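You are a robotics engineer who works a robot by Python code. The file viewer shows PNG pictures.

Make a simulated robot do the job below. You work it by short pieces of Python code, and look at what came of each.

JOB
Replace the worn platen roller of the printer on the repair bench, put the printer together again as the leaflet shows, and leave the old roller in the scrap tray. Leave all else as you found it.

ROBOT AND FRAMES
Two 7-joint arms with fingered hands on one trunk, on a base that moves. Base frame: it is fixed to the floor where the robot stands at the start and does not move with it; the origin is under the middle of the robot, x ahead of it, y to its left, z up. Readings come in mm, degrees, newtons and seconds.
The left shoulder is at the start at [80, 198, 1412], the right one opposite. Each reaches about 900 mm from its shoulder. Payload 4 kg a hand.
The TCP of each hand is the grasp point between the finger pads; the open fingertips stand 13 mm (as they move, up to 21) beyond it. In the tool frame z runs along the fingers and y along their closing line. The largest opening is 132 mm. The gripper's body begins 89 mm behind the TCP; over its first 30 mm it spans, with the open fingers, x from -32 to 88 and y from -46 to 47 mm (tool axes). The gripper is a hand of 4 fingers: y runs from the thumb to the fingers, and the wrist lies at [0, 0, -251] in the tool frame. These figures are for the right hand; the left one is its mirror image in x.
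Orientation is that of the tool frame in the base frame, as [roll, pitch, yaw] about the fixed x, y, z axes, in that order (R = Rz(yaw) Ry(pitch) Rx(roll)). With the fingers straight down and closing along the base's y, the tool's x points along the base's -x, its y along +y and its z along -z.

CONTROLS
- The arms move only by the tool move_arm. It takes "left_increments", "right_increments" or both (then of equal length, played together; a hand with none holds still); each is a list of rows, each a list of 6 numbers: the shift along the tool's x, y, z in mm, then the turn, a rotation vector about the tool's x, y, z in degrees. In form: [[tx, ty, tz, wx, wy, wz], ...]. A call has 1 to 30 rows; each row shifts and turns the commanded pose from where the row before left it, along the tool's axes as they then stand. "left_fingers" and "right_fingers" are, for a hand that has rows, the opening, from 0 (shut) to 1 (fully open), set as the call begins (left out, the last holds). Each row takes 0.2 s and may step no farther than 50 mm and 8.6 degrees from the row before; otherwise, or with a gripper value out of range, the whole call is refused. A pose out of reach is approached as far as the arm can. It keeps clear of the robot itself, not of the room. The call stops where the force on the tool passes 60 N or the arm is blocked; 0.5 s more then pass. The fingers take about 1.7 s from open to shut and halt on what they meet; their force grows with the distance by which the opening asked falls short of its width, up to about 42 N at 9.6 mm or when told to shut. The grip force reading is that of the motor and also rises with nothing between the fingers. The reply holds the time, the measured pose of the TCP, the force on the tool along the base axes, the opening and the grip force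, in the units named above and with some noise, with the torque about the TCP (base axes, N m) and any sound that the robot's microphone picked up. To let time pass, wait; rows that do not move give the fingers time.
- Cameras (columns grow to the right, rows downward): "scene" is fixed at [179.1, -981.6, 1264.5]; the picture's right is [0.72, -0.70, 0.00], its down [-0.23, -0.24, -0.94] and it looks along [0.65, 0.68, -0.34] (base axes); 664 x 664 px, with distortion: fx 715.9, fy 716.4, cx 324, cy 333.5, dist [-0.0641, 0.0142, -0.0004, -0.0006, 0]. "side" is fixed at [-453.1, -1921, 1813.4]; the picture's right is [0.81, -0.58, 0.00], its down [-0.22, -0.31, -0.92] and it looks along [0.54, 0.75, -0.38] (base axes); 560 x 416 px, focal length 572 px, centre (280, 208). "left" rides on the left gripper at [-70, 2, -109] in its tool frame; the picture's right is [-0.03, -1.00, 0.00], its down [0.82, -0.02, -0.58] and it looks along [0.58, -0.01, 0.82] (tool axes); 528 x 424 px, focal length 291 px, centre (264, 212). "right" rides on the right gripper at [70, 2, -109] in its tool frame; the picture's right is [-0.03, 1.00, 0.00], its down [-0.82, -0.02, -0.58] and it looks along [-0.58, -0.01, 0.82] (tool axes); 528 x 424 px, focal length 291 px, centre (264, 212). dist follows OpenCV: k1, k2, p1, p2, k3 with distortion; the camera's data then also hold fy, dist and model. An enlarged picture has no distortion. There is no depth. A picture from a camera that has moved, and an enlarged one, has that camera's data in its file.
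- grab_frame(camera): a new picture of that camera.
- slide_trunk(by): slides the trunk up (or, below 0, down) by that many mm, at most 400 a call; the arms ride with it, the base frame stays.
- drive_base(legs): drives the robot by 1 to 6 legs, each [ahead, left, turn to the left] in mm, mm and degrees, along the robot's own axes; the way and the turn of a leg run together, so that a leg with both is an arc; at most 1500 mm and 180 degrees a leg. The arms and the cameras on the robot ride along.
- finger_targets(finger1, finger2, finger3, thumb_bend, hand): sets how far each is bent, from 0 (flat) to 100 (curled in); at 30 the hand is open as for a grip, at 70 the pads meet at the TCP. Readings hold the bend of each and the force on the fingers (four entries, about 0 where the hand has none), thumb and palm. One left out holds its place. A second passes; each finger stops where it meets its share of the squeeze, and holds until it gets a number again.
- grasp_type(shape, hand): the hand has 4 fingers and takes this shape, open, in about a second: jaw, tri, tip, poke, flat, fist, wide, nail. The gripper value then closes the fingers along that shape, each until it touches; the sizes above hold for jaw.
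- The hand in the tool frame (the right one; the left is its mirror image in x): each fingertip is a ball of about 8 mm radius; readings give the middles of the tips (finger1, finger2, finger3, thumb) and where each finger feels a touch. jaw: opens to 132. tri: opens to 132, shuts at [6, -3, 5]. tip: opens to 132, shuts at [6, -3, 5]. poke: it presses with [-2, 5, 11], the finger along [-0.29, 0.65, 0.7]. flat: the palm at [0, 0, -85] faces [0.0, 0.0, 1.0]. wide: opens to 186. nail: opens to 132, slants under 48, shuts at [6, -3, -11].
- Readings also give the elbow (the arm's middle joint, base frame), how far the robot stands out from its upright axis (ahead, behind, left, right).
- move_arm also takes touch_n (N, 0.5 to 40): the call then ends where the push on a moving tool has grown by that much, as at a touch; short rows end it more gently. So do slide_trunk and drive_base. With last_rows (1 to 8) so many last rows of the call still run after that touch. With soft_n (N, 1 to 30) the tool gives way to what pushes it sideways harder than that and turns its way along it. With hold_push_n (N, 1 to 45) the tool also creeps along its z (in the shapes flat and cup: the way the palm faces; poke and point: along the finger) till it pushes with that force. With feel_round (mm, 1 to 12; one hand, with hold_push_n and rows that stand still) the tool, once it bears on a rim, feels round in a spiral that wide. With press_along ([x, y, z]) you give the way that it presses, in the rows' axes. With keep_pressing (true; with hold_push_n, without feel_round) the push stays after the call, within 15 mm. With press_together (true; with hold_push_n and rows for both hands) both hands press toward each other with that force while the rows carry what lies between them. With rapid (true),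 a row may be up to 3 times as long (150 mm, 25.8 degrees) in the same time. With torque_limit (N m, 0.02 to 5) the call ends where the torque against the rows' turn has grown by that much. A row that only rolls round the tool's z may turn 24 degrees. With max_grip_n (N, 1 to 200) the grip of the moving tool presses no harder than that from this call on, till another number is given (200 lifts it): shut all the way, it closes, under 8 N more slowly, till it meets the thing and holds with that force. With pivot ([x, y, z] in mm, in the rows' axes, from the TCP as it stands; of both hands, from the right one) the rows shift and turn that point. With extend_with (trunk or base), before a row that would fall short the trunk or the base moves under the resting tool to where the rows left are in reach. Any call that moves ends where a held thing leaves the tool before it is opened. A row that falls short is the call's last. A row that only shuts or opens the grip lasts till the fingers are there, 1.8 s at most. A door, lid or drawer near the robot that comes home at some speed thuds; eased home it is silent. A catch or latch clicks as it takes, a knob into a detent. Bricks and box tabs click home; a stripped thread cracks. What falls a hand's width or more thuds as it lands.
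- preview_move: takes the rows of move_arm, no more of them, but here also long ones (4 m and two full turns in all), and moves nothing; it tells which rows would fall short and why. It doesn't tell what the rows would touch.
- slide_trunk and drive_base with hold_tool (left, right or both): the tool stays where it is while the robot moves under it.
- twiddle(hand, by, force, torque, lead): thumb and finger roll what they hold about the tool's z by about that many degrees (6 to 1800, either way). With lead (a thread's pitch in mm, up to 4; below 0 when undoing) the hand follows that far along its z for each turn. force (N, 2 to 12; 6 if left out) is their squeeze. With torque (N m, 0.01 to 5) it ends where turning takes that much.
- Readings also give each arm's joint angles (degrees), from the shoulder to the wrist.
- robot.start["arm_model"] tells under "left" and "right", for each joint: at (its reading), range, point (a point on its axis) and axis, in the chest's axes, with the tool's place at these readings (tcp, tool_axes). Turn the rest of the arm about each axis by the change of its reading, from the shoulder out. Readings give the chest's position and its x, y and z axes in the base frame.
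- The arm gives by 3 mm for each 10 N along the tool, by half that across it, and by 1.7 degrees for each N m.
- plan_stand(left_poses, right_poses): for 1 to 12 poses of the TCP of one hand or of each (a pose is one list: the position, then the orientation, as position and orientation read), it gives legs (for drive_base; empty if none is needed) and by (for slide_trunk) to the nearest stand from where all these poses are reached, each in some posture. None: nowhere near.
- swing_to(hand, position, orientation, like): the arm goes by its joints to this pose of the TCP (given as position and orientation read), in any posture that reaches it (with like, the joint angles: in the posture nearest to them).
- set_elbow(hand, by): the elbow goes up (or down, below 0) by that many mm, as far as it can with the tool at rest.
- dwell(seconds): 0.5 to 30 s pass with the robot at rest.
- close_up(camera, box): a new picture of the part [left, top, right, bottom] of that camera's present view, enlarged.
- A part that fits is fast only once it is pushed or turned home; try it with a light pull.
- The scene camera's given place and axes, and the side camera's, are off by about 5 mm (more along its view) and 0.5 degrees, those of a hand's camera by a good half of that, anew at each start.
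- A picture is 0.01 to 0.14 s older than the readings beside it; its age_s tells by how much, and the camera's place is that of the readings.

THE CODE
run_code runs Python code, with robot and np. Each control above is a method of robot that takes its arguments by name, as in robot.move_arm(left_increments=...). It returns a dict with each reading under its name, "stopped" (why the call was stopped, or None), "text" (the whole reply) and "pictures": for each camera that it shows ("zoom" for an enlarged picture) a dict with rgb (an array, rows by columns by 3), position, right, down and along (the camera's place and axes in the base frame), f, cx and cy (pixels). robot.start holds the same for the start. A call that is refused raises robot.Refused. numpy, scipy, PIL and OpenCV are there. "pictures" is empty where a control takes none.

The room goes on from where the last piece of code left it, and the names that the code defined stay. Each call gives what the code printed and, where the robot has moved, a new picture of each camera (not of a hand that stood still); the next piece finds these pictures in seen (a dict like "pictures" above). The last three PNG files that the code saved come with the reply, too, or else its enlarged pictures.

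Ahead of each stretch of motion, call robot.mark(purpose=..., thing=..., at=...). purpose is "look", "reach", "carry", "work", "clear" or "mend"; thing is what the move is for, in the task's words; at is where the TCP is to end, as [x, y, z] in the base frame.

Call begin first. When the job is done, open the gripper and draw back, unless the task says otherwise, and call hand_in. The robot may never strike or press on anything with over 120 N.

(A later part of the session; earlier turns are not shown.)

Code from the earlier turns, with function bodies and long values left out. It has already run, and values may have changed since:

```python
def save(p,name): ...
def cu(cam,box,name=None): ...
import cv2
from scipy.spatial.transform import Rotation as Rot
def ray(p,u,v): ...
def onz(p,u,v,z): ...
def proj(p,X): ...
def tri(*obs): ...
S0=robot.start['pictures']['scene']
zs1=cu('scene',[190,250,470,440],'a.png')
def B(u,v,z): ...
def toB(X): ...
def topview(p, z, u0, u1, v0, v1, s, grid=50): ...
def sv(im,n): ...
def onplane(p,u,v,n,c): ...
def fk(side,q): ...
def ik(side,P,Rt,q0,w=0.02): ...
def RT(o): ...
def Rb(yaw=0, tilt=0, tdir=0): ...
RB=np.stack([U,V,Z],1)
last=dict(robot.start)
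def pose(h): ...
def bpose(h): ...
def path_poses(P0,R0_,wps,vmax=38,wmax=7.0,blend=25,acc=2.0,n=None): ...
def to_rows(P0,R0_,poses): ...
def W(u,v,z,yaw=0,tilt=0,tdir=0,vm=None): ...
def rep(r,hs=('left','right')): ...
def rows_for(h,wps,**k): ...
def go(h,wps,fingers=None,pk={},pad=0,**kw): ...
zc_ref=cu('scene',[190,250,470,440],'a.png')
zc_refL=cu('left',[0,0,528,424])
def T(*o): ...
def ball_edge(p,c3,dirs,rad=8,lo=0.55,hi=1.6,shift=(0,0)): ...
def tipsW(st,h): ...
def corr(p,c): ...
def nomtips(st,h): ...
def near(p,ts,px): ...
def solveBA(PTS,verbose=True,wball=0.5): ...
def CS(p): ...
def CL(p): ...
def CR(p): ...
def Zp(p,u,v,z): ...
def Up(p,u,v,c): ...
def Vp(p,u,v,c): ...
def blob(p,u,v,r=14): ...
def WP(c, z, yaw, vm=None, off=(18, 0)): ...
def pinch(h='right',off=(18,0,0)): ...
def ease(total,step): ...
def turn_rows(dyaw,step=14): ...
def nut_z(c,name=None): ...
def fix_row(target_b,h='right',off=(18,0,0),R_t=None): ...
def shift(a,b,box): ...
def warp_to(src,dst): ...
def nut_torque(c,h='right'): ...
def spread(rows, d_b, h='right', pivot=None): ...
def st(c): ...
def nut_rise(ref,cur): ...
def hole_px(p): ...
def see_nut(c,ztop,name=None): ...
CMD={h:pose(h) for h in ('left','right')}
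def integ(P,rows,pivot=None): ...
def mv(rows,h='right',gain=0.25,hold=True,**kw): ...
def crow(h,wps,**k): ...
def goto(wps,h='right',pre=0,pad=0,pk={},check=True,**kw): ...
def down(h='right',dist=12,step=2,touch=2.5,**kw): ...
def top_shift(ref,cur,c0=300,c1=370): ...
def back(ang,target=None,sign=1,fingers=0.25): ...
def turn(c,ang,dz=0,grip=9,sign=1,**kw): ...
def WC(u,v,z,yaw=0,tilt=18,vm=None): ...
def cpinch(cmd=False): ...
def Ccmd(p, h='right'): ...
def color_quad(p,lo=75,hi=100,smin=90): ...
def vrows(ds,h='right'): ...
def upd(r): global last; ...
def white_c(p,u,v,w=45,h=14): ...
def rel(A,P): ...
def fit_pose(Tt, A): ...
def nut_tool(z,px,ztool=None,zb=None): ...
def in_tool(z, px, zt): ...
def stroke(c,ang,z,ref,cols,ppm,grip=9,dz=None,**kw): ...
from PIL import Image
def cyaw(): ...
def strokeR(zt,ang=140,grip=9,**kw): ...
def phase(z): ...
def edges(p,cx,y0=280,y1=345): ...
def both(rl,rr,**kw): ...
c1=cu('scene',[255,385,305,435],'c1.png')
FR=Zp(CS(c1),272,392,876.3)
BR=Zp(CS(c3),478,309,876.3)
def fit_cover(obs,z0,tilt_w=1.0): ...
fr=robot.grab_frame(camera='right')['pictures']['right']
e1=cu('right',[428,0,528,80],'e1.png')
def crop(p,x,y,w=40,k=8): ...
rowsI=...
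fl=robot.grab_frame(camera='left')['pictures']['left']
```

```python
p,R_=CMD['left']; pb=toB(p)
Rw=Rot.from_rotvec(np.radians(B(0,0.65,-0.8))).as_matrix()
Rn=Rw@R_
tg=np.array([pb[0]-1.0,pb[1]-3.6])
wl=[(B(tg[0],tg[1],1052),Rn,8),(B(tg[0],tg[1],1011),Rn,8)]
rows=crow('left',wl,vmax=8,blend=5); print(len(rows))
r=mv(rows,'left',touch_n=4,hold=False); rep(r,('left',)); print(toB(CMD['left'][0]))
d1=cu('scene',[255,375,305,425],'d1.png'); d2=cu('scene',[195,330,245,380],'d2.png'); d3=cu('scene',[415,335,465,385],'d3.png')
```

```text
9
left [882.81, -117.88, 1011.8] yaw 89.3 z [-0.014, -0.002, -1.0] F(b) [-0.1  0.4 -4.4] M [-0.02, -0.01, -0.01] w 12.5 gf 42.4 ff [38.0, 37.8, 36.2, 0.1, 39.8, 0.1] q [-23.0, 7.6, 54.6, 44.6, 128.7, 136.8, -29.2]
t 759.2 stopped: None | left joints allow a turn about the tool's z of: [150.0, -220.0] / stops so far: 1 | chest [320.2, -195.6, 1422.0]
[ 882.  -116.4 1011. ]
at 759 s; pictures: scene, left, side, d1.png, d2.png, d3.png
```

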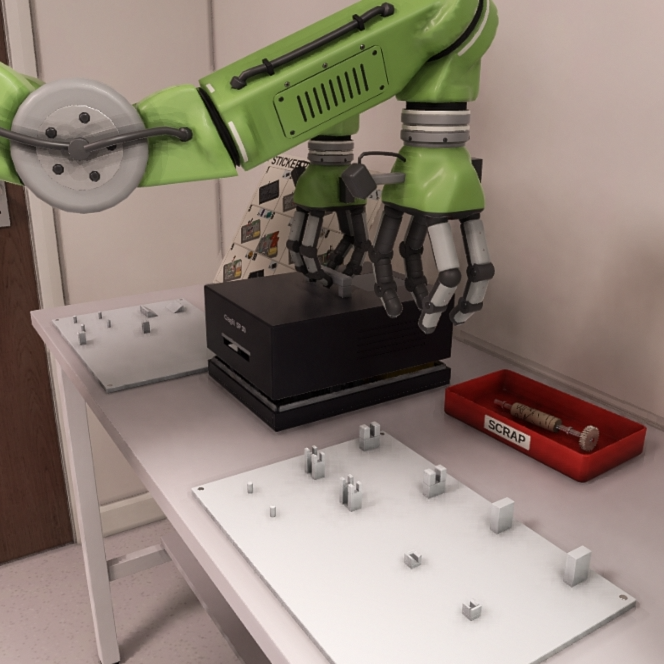

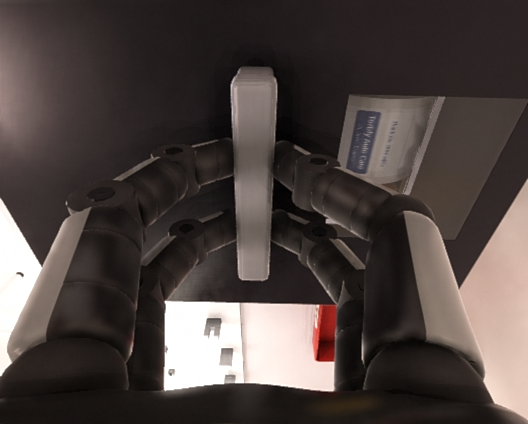

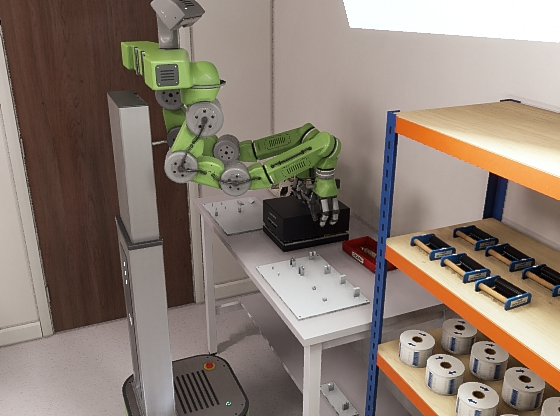

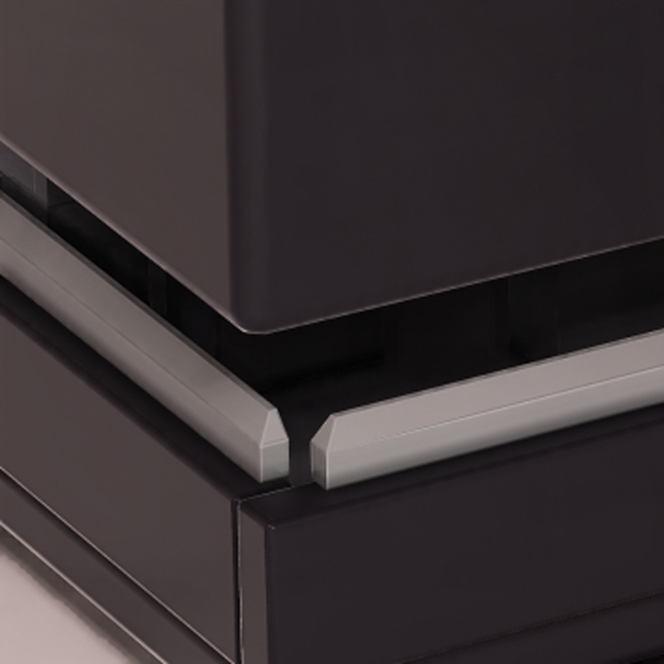

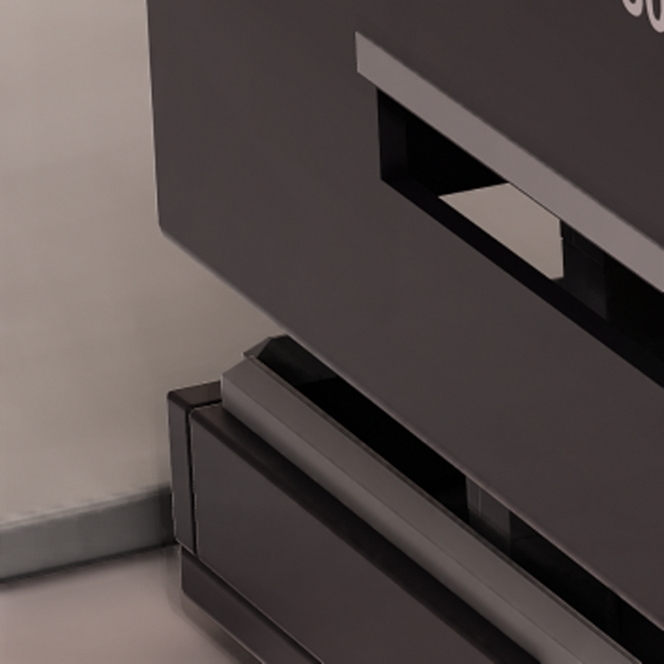

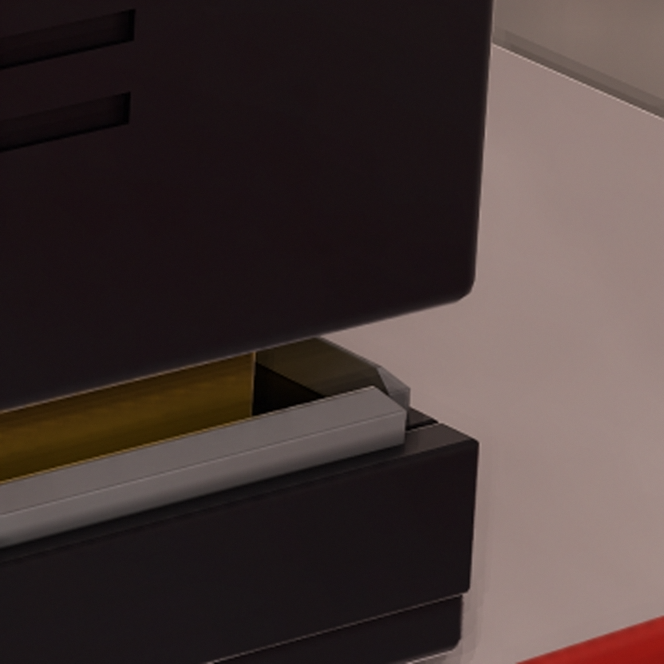

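```python
e1=cu('right',[448,0,528,64],'e1.png'); e2=cu('right',[428,100,528,180],'e2.png')
for p_,n in ((e1,'e1.png'),(e2,'e2.png')): Image.fromarray(np.clip(p_['rgb'].astype(float)*2.2,0,255).astype(np.uint8)).save(n)
```

```text
at 759 s; pictures: e1.png, e2.png
```

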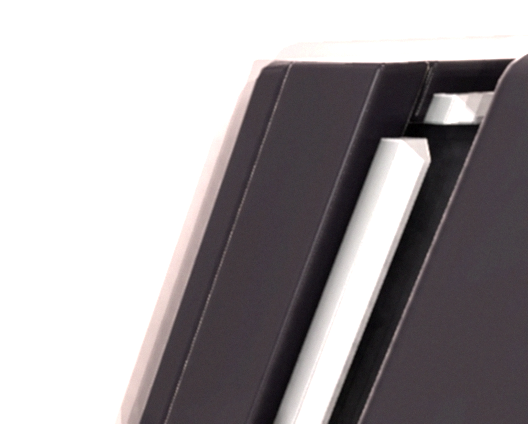

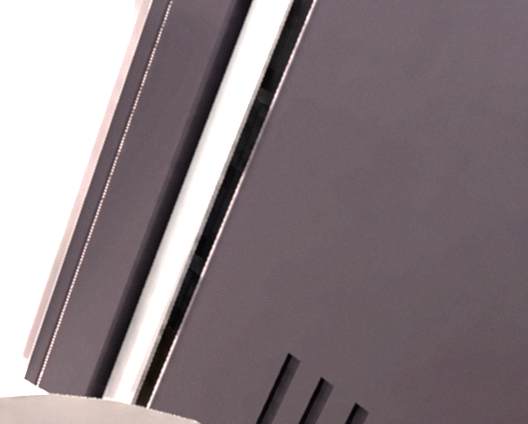

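```python
def rayB(q,px):
    d=np.array(q['along'])+(px[0]-q['cx'])/q['f']*np.array(q['right'])+(px[1]-q['cy'])/q['f']*np.array(q['down'])
    return RB.T@np.array(q['position']),RB.T@d
def plane(a,b):
    o,d=rayB(*a); _,e=rayB(*b); n=np.cross(d,e); return n/np.linalg.norm(n),o
def edge_at(p1,p2,u):
    A=np.array([p1[0][1:],p2[0][1:]]); b=np.array([p1[0]@p1[1]-p1[0][0]*u,p2[0]@p2[1]-p2[0][0]*u]); return np.round(np.linalg.solve(A,b),1)
pc=plane((CS(d1),(300,324)),(CS(d3),(440,303))); hc=plane((CR(e1),(488,112)),(CR(e2),(150,405)))
pb_=plane((CS(d1),(272,525)),(CS(d3),(478,441))); hb=plane((CR(e1),(381,68)),(CR(e2),(86,395)))
for u in (745,880,1015): print(u,'cover',edge_at(pc,hc,u),'base',edge_at(pb_,hb,u))
print('cover FR',T((CS(d1),251,337),(CR(e1),512,58)),'base FR',T((CS(d1),272,525),(CR(e1),383,63)))
for zz in (894,895,896,897): print(zz,Zp(CS(d1),251,337,zz),Zp(CS(d2),160,232,zz),Zp(CS(d3),473,293,zz))
print('base',Zp(CS(d1),272,525,878),Zp(CS(d2),169,394,878),Zp(CS(d3),478,441,878))
```

```text
745 cover [-220.9  897.5] base [-222.8  879.1]
880 cover [-221.8  896.7] base [-223.5  879.4]
1015 cover [-222.8  896. ] base [-224.3  879.7]
cover FR (array([ 740.7, -219.4,  896.3]), [0.5, 0.5]) base FR (array([ 741.3, -221.6,  878.1]), [0.6, 0.6])
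894 [ 742.7 -214.4  894. ] [744.4  -3.2 894. ] [1020.4 -218.5  894. ]
895 [ 741.8 -216.3  895. ] [743.4  -5.7 895. ] [1018.7 -220.4  895. ]
896 [ 740.8 -218.2  896. ] [742.5  -8.2 896. ] [1017.  -222.3  896. ]
897 [ 739.8 -220.1  897. ] [741.5 -10.7 897. ] [1015.2 -224.2  897. ]
base [ 741.1 -220.7  878. ] [741.4 -10.6 878. ] [1020.1 -221.1  878. ]
at 759 s; pictures: none, as the robot has not moved
```

```python
p,R_=CMD['left']; pb=toB(p)
Rn=Rot.from_rotvec(np.radians(B(0,-0.3,0))).as_matrix()@R_
rows=to_rows(p,R_,[(B(pb[0],pb[1]-1.3,pb[2]-3),Rn)]+[(B(pb[0],pb[1]-1.3,pb[2]-3-2*i),Rn) for i in range(1,10)])
r=mv(rows,'left',touch_n=8,hold=False); rep(r,('left',)); print(toB(CMD['left'][0]))
d1=cu('scene',[255,375,305,425],'d1.png'); d2=cu('scene',[195,330,245,380],'d2.png'); d3=cu('scene',[415,335,465,385],'d3.png')
```

```text
left [881.53, -117.65, 993.5] yaw 89.3 z [0.0, 0.002, -1.0] F(b) [ 1.4  0.4 -4.8] M [-0.0, 0.02, -0.02] w 12.5 gf 41.8 ff [38.9, 38.1, 38.5, 0.1, 39.7, 0.0] q [-23.3, 7.2, 51.8, 46.4, 130.7, 133.3, -26.6]
t 762.0 stopped: stopped in row 10 (left hand): the force on the tool changed by as much as was asked; the commanded pose now lies on the row's line, as far along as the tool got | left joints allow a turn about the tool's z of: [160.0, -210.0] / stops so far: 1 / stopped in row 10 (left hand): the force on the tool changed by as much as was asked; the commanded pose now lies on the row's line, as far along as the tool got | chest [320.3, -195.8, 1422.0]
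[ 881.5 -117.6  993.5]
at 762 s; pictures: scene, left, side, d1.png, d2.png, d3.png
```

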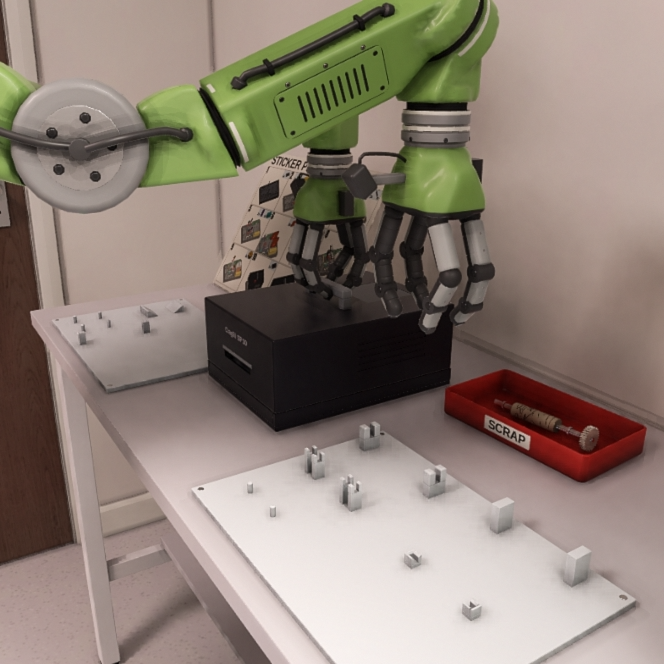

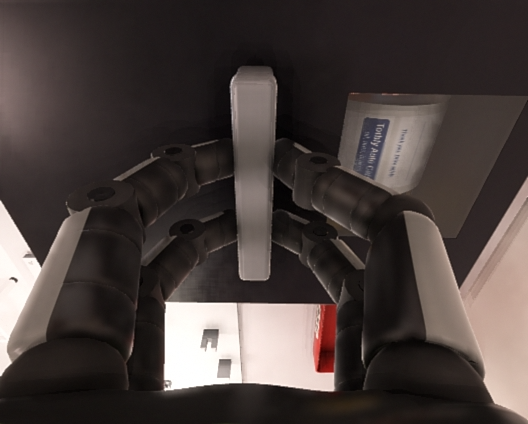

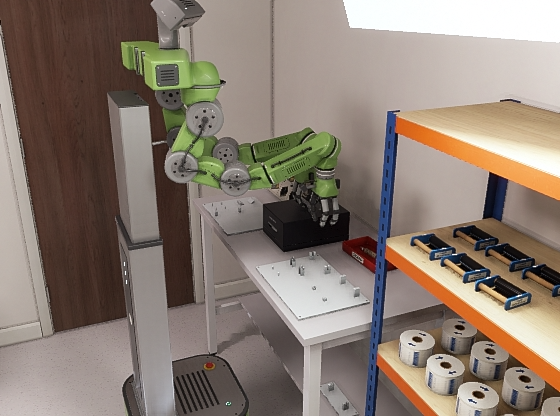

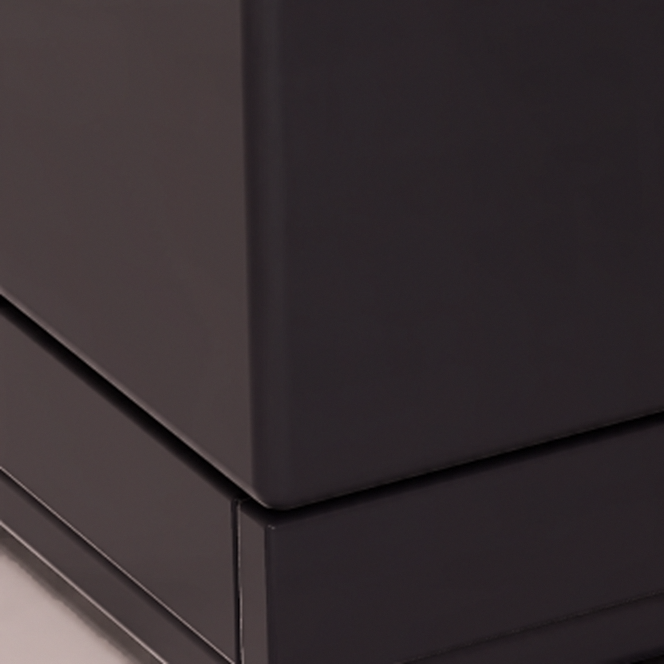

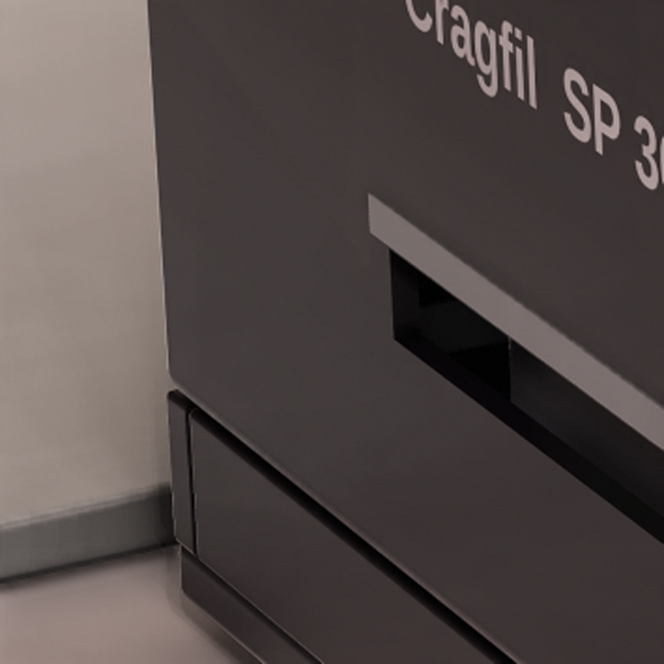

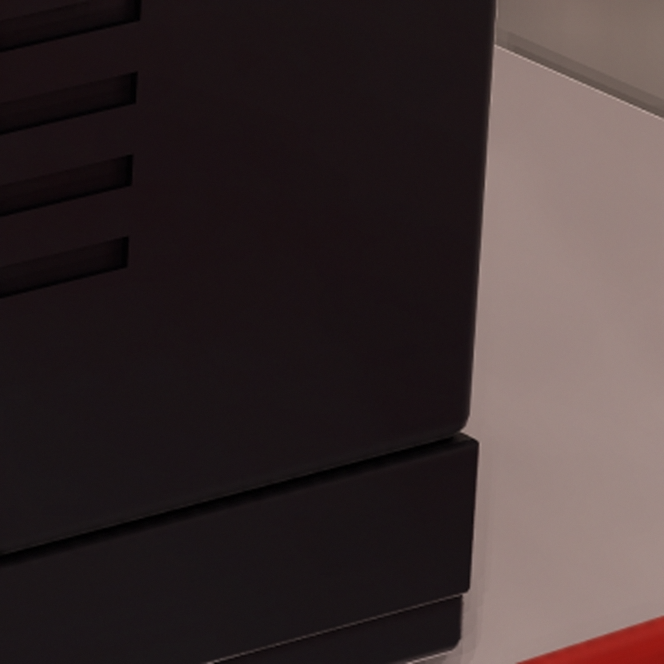

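```python
robot.mark(purpose='work',thing='printer cover',at=B(881.5,-117,992).tolist())
r=down('left',dist=12,step=1.5,touch=25); print(r['text'])
k1=cu('scene',[190,250,470,440],'k1.png')
Image.fromarray(np.vstack([np.hstack([crop(zs1,45,368),crop(zs1,207,490),crop(zs1,617,388)]),np.hstack([crop(k1,45,368),crop(k1,207,490),crop(k1,617,388)])])).save('cmp.png')
```

```text
left [882.0, -116.52, 993.5] yaw 89.2 z [0.007, -0.0, -1.0] F(b) [-2.4  2.4 18.8] M [0.07, 0.05, 0.0] w 13.0 gf 42.0 ff [42.3, 41.5, 39.1, 0.0, 42.2, 0.1] q [-23.2, 8.0, 50.6, 46.4, 131.4, 132.2, -26.0]
t 764.0 stopped: None | left joints allow a turn about the tool's z of: [160.0, -210.0] / heard: snap / stops so far: 1 | chest [316.8, -194.0, 1422.6]
clock: 764.0
left_position: [836.4, -303.2, 993.5]
left_orientation: [-179.6, 0.0, -103.2]
left_wrist_force: [-1.8, 2.9, 18.8]
left_moment: [0.08, 0.03, 0.0]
left_width: 13.0
left_grip_force: 42.0
left_shape: jaw
left_bend: [67.0, 68.0, 69.0, 67.0]
left_finger forces: [42.3, 41.5, 39.1, 0.0, 42.2, 0.1]
left_fingertips: [[-18.2, 14.8, 4.4], [17.7, 12.4, 2.6], [17.8, -11.3, 4.0], [-19.1, -11.4, 4.6]]
left_touch: [[-17.5, 10.2, 4.2], [18.1, 8.7, 4.0], [18.4, -6.7, 4.7], [-18.1, -6.4, 4.1]]
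left_joint angles: [-23.2, 8.0, 50.6, 46.4, 131.4, 132.2, -26.0]
left_elbow: [588.8, -125.4, 1200.4]
right_position: [687.3, -582.8, 1060.5]
right_orientation: [179.8, 0.2, 167.2]
right_wrist_force: [0.4, 0.9, 0.2]
right_moment: [-0.02, 0.0, -0.02]
right_width: 33.8
right_grip_force: 0.1
right_shape: jaw
right_bend: [60.0, 60.0, 60.0, 60.0]
right_finger forces: [0.0, 0.0, 0.0, 0.0, 0.0, 0.0]
right_fingertips: [[18.2, 24.3, 5.1], [-17.6, 24.5, 5.1], [-17.8, -23.7, 5.3], [19.2, -25.6, 5.2]]
right_joint angles: [15.8, -27.0, 86.4, 55.2, 116.3, 152.5, 10.8]
right_elbow: [428.3, -444.5, 1216.7]
left joints allow a turn about the tool's z of: [160.0, -210.0]
trunk travel left (down, up): [-832.0, 8.0]
robot x, y, heading: [316.5, -194.4, -12.7]
stands out: [588.0, 275.0, 286.0, 365.0]
chest position: [316.8, -194.0, 1422.6]
chest axes: [[0.9767, -0.2145, 0.0005], [0.2145, 0.9767, 0.0004], [-0.0005, -0.0003, 1.0]]
heard: snap
stops so far: 1
at 764 s; pictures: scene, side, k1.png, cmp.png
```

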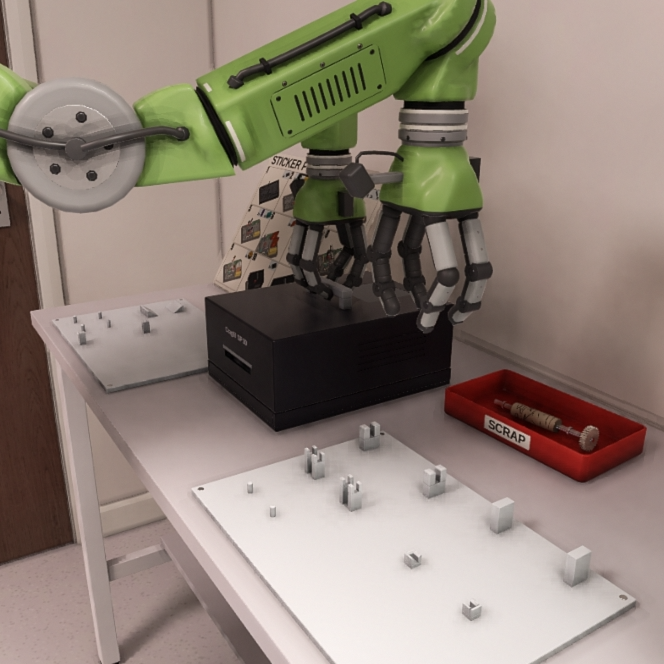

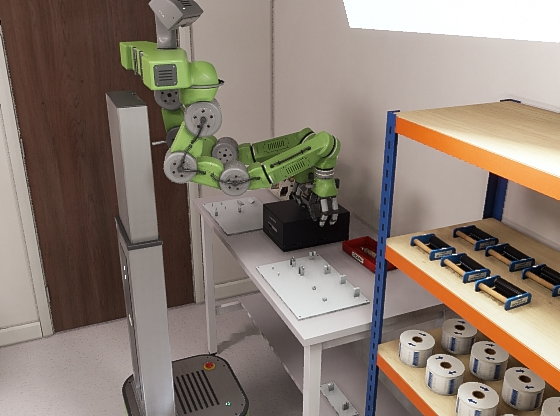

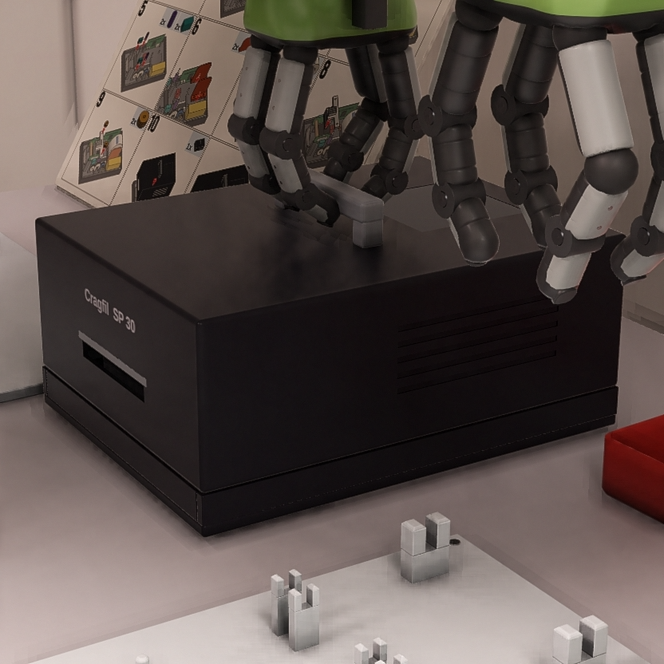

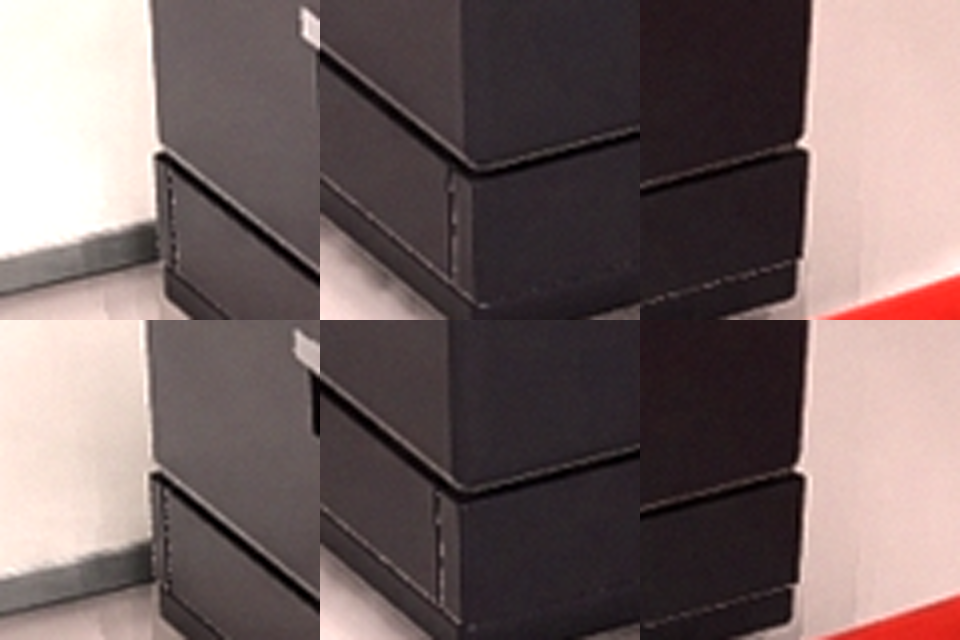

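```python
print(toB(CMD['left'][0]))
robot.mark(purpose='clear',thing='printer cover',at=B(830,20,1085).tolist())
zc=toB(CMD['left'][0])[2]; up=max(0.0,min(11.0,992.5-zc))
r=mv(vrows([up*0.55,up*0.45],'left'),'left'); rep(r,('left',))
CMD['left']=pose('left') if np.linalg.norm(last['left_wrist_force'])<8 else CMD['left']
pl=toB(CMD['left'][0])
rl=[[0]*6]*3+crow('left',[W(pl[0],pl[1],1040,89.5,vm=16),W(865,-75,1080,90),W(830,20,1085,90)],vmax=32)
rr=[[0]*6]*len(rl)
print(robot.preview_move(left_increments=rl)['text'])
```

```text
[ 881.5 -117.6  981.5]
left [881.95, -116.33, 994.0] yaw 89.3 z [0.0, 0.002, -1.0] F(b) [ 0.7  1.6 -0.2] M [0.02, -0.05, 0.03] w 12.9 gf 42.5 ff [40.3, 39.8, 39.3, 0.1, 41.8, 0.0] q [-23.3, 7.5, 51.6, 46.3, 130.7, 133.3, -26.5]
t 764.7 stopped: None | left joints allow a turn about the tool's z of: [160.0, -210.0] / right joints allow a turn about the tool's z of: [170.0, -190.0] / stops so far: 1 | chest [319.5, -194.2, 1422.7]
every row is in reach
left fingertips at the last pose, as now bent (base frame): [[805.0, -139.0, 1079.0], [798.0, -174.0, 1079.0], [821.0, -180.0, 1079.0], [829.0, -144.0, 1079.0]]
at 765 s; pictures: scene, side
```

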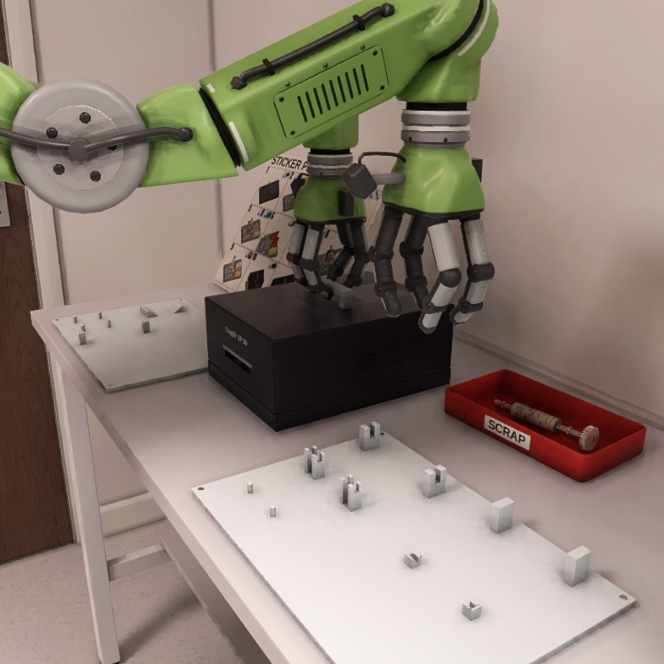

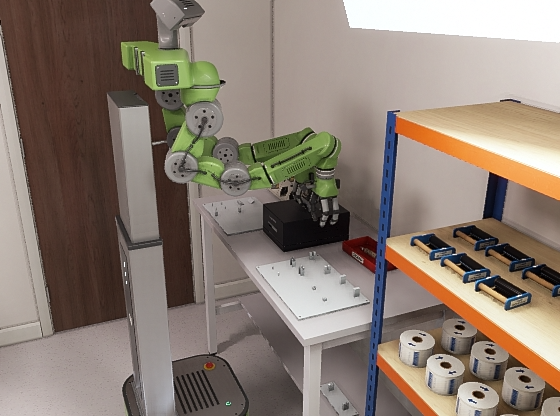

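```python
r=mv([[0]*6]*3+vrows([4,10,16,18],'left'),'left',left_fingers=0.32); rep(r,('left',))
pl=toB(CMD['left'][0])
rl=crow('left',[W(870,-85,1080,90),W(830,20,1085,90)],vmax=32); rr=[[0]*6]*len(rl)
r=both(rl,rr,left_fingers=1.0,right_fingers=1.0)
k1=cu('scene',[190,250,470,440],'k1.png'); k2=cu('scene',[430,330,660,560],'k2.png'); save(S0,'start.png')
```

```text
left [883.91, -115.9, 1042.2] yaw 89.2 z [0.0, 0.002, -1.0] F(b) [ 0.1 -0.3 -0.5] M [0.01, 0.02, -0.02] w 40.9 gf 0.1 ff [0.1, 0.0, 0.0, 0.0, 0.0, 0.1] q [-23.2, 7.1, 59.7, 43.3, 124.3, 142.1, -33.0]
t 768.1 stopped: None | left joints allow a turn about the tool's z of: [150.0, -220.0] / right joints allow a turn about the tool's z of: [170.0, -190.0] / stops so far: 1 | chest [319.0, -194.4, 1422.9]
left [829.77, 18.1, 1082.2] yaw 89.9 z [-0.002, 0.0, -1.0] F(b) [ 0.  -0.6 -0.4] M [0.0, 0.0, -0.03] w 131.2 gf 0.1 ff [0.1, 0.0, 0.0, 0.0, 0.1, 0.0] q [-8.3, -20.4, 89.1, 47.1, 112.7, 156.3, -59.1]
right [797.59, -421.36, 1061.3] yaw -0.4 z [0.002, 0.003, -1.0] F(b) [-0.  -0.9 -0.3] M [-0.02, -0.01, -0.02] w 132.2 gf 0.1 ff [0.0, 0.0, 0.1, 0.0, 0.0, 0.0] q [15.9, -27.4, 87.5, 54.8, 115.8, 153.1, 10.2]
t 770.7 stopped: None | left joints allow a turn about the tool's z of: [110.0, -230.0] / right joints allow a turn about the tool's z of: [170.0, -180.0] / stops so far: 1 | chest [319.8, -193.9, 1419.4]
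at 771 s; pictures: scene, right, left, side, k1.png, k2.png, start.png
```

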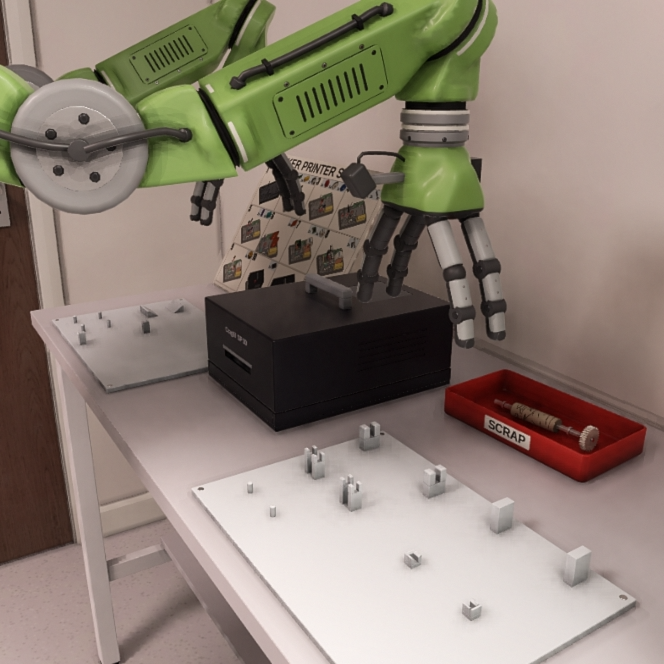

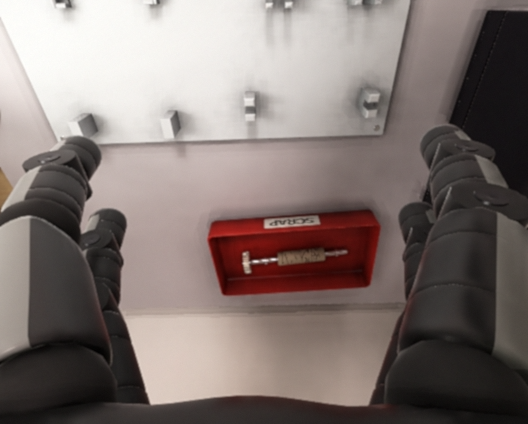

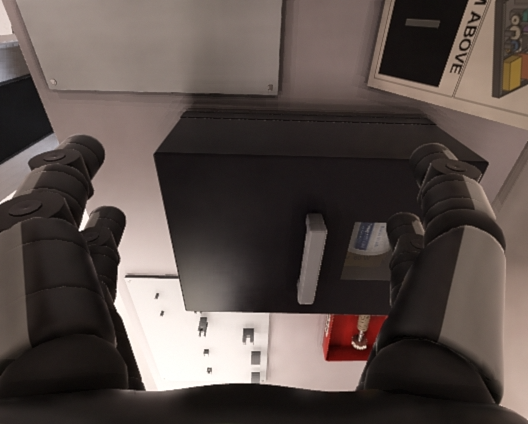

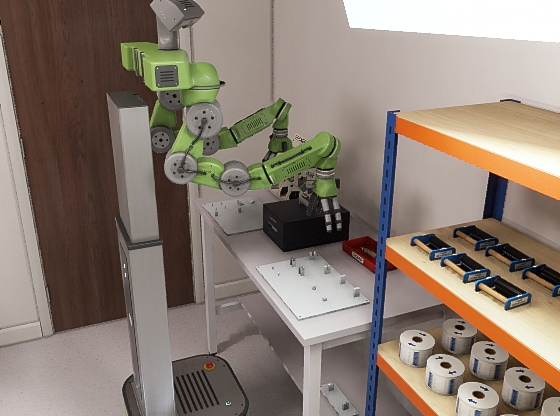

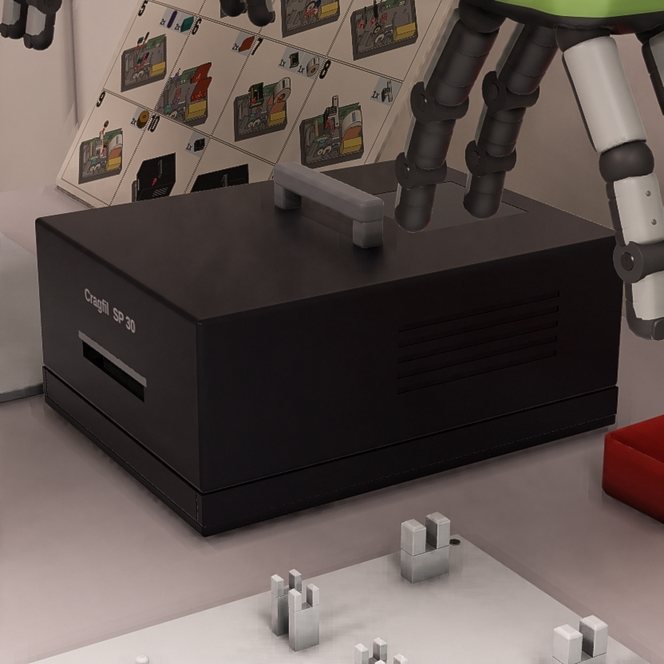

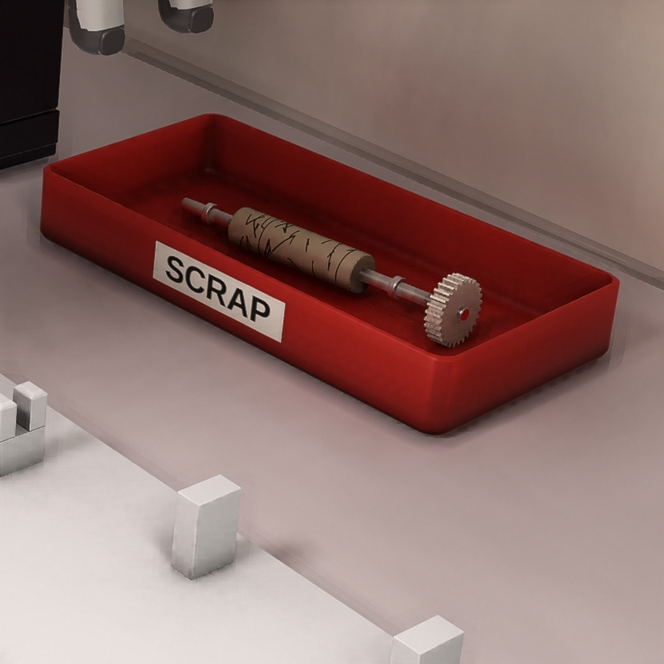

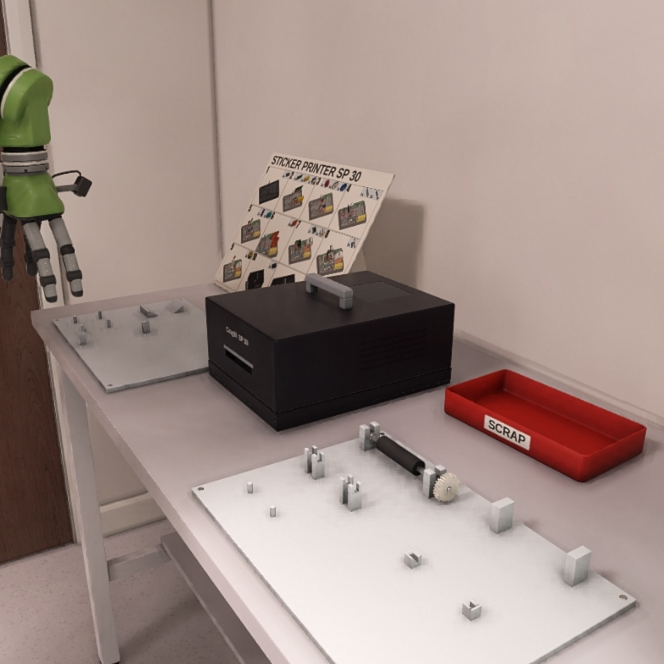

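Request:
hand_in()

```text
Handed in.
```

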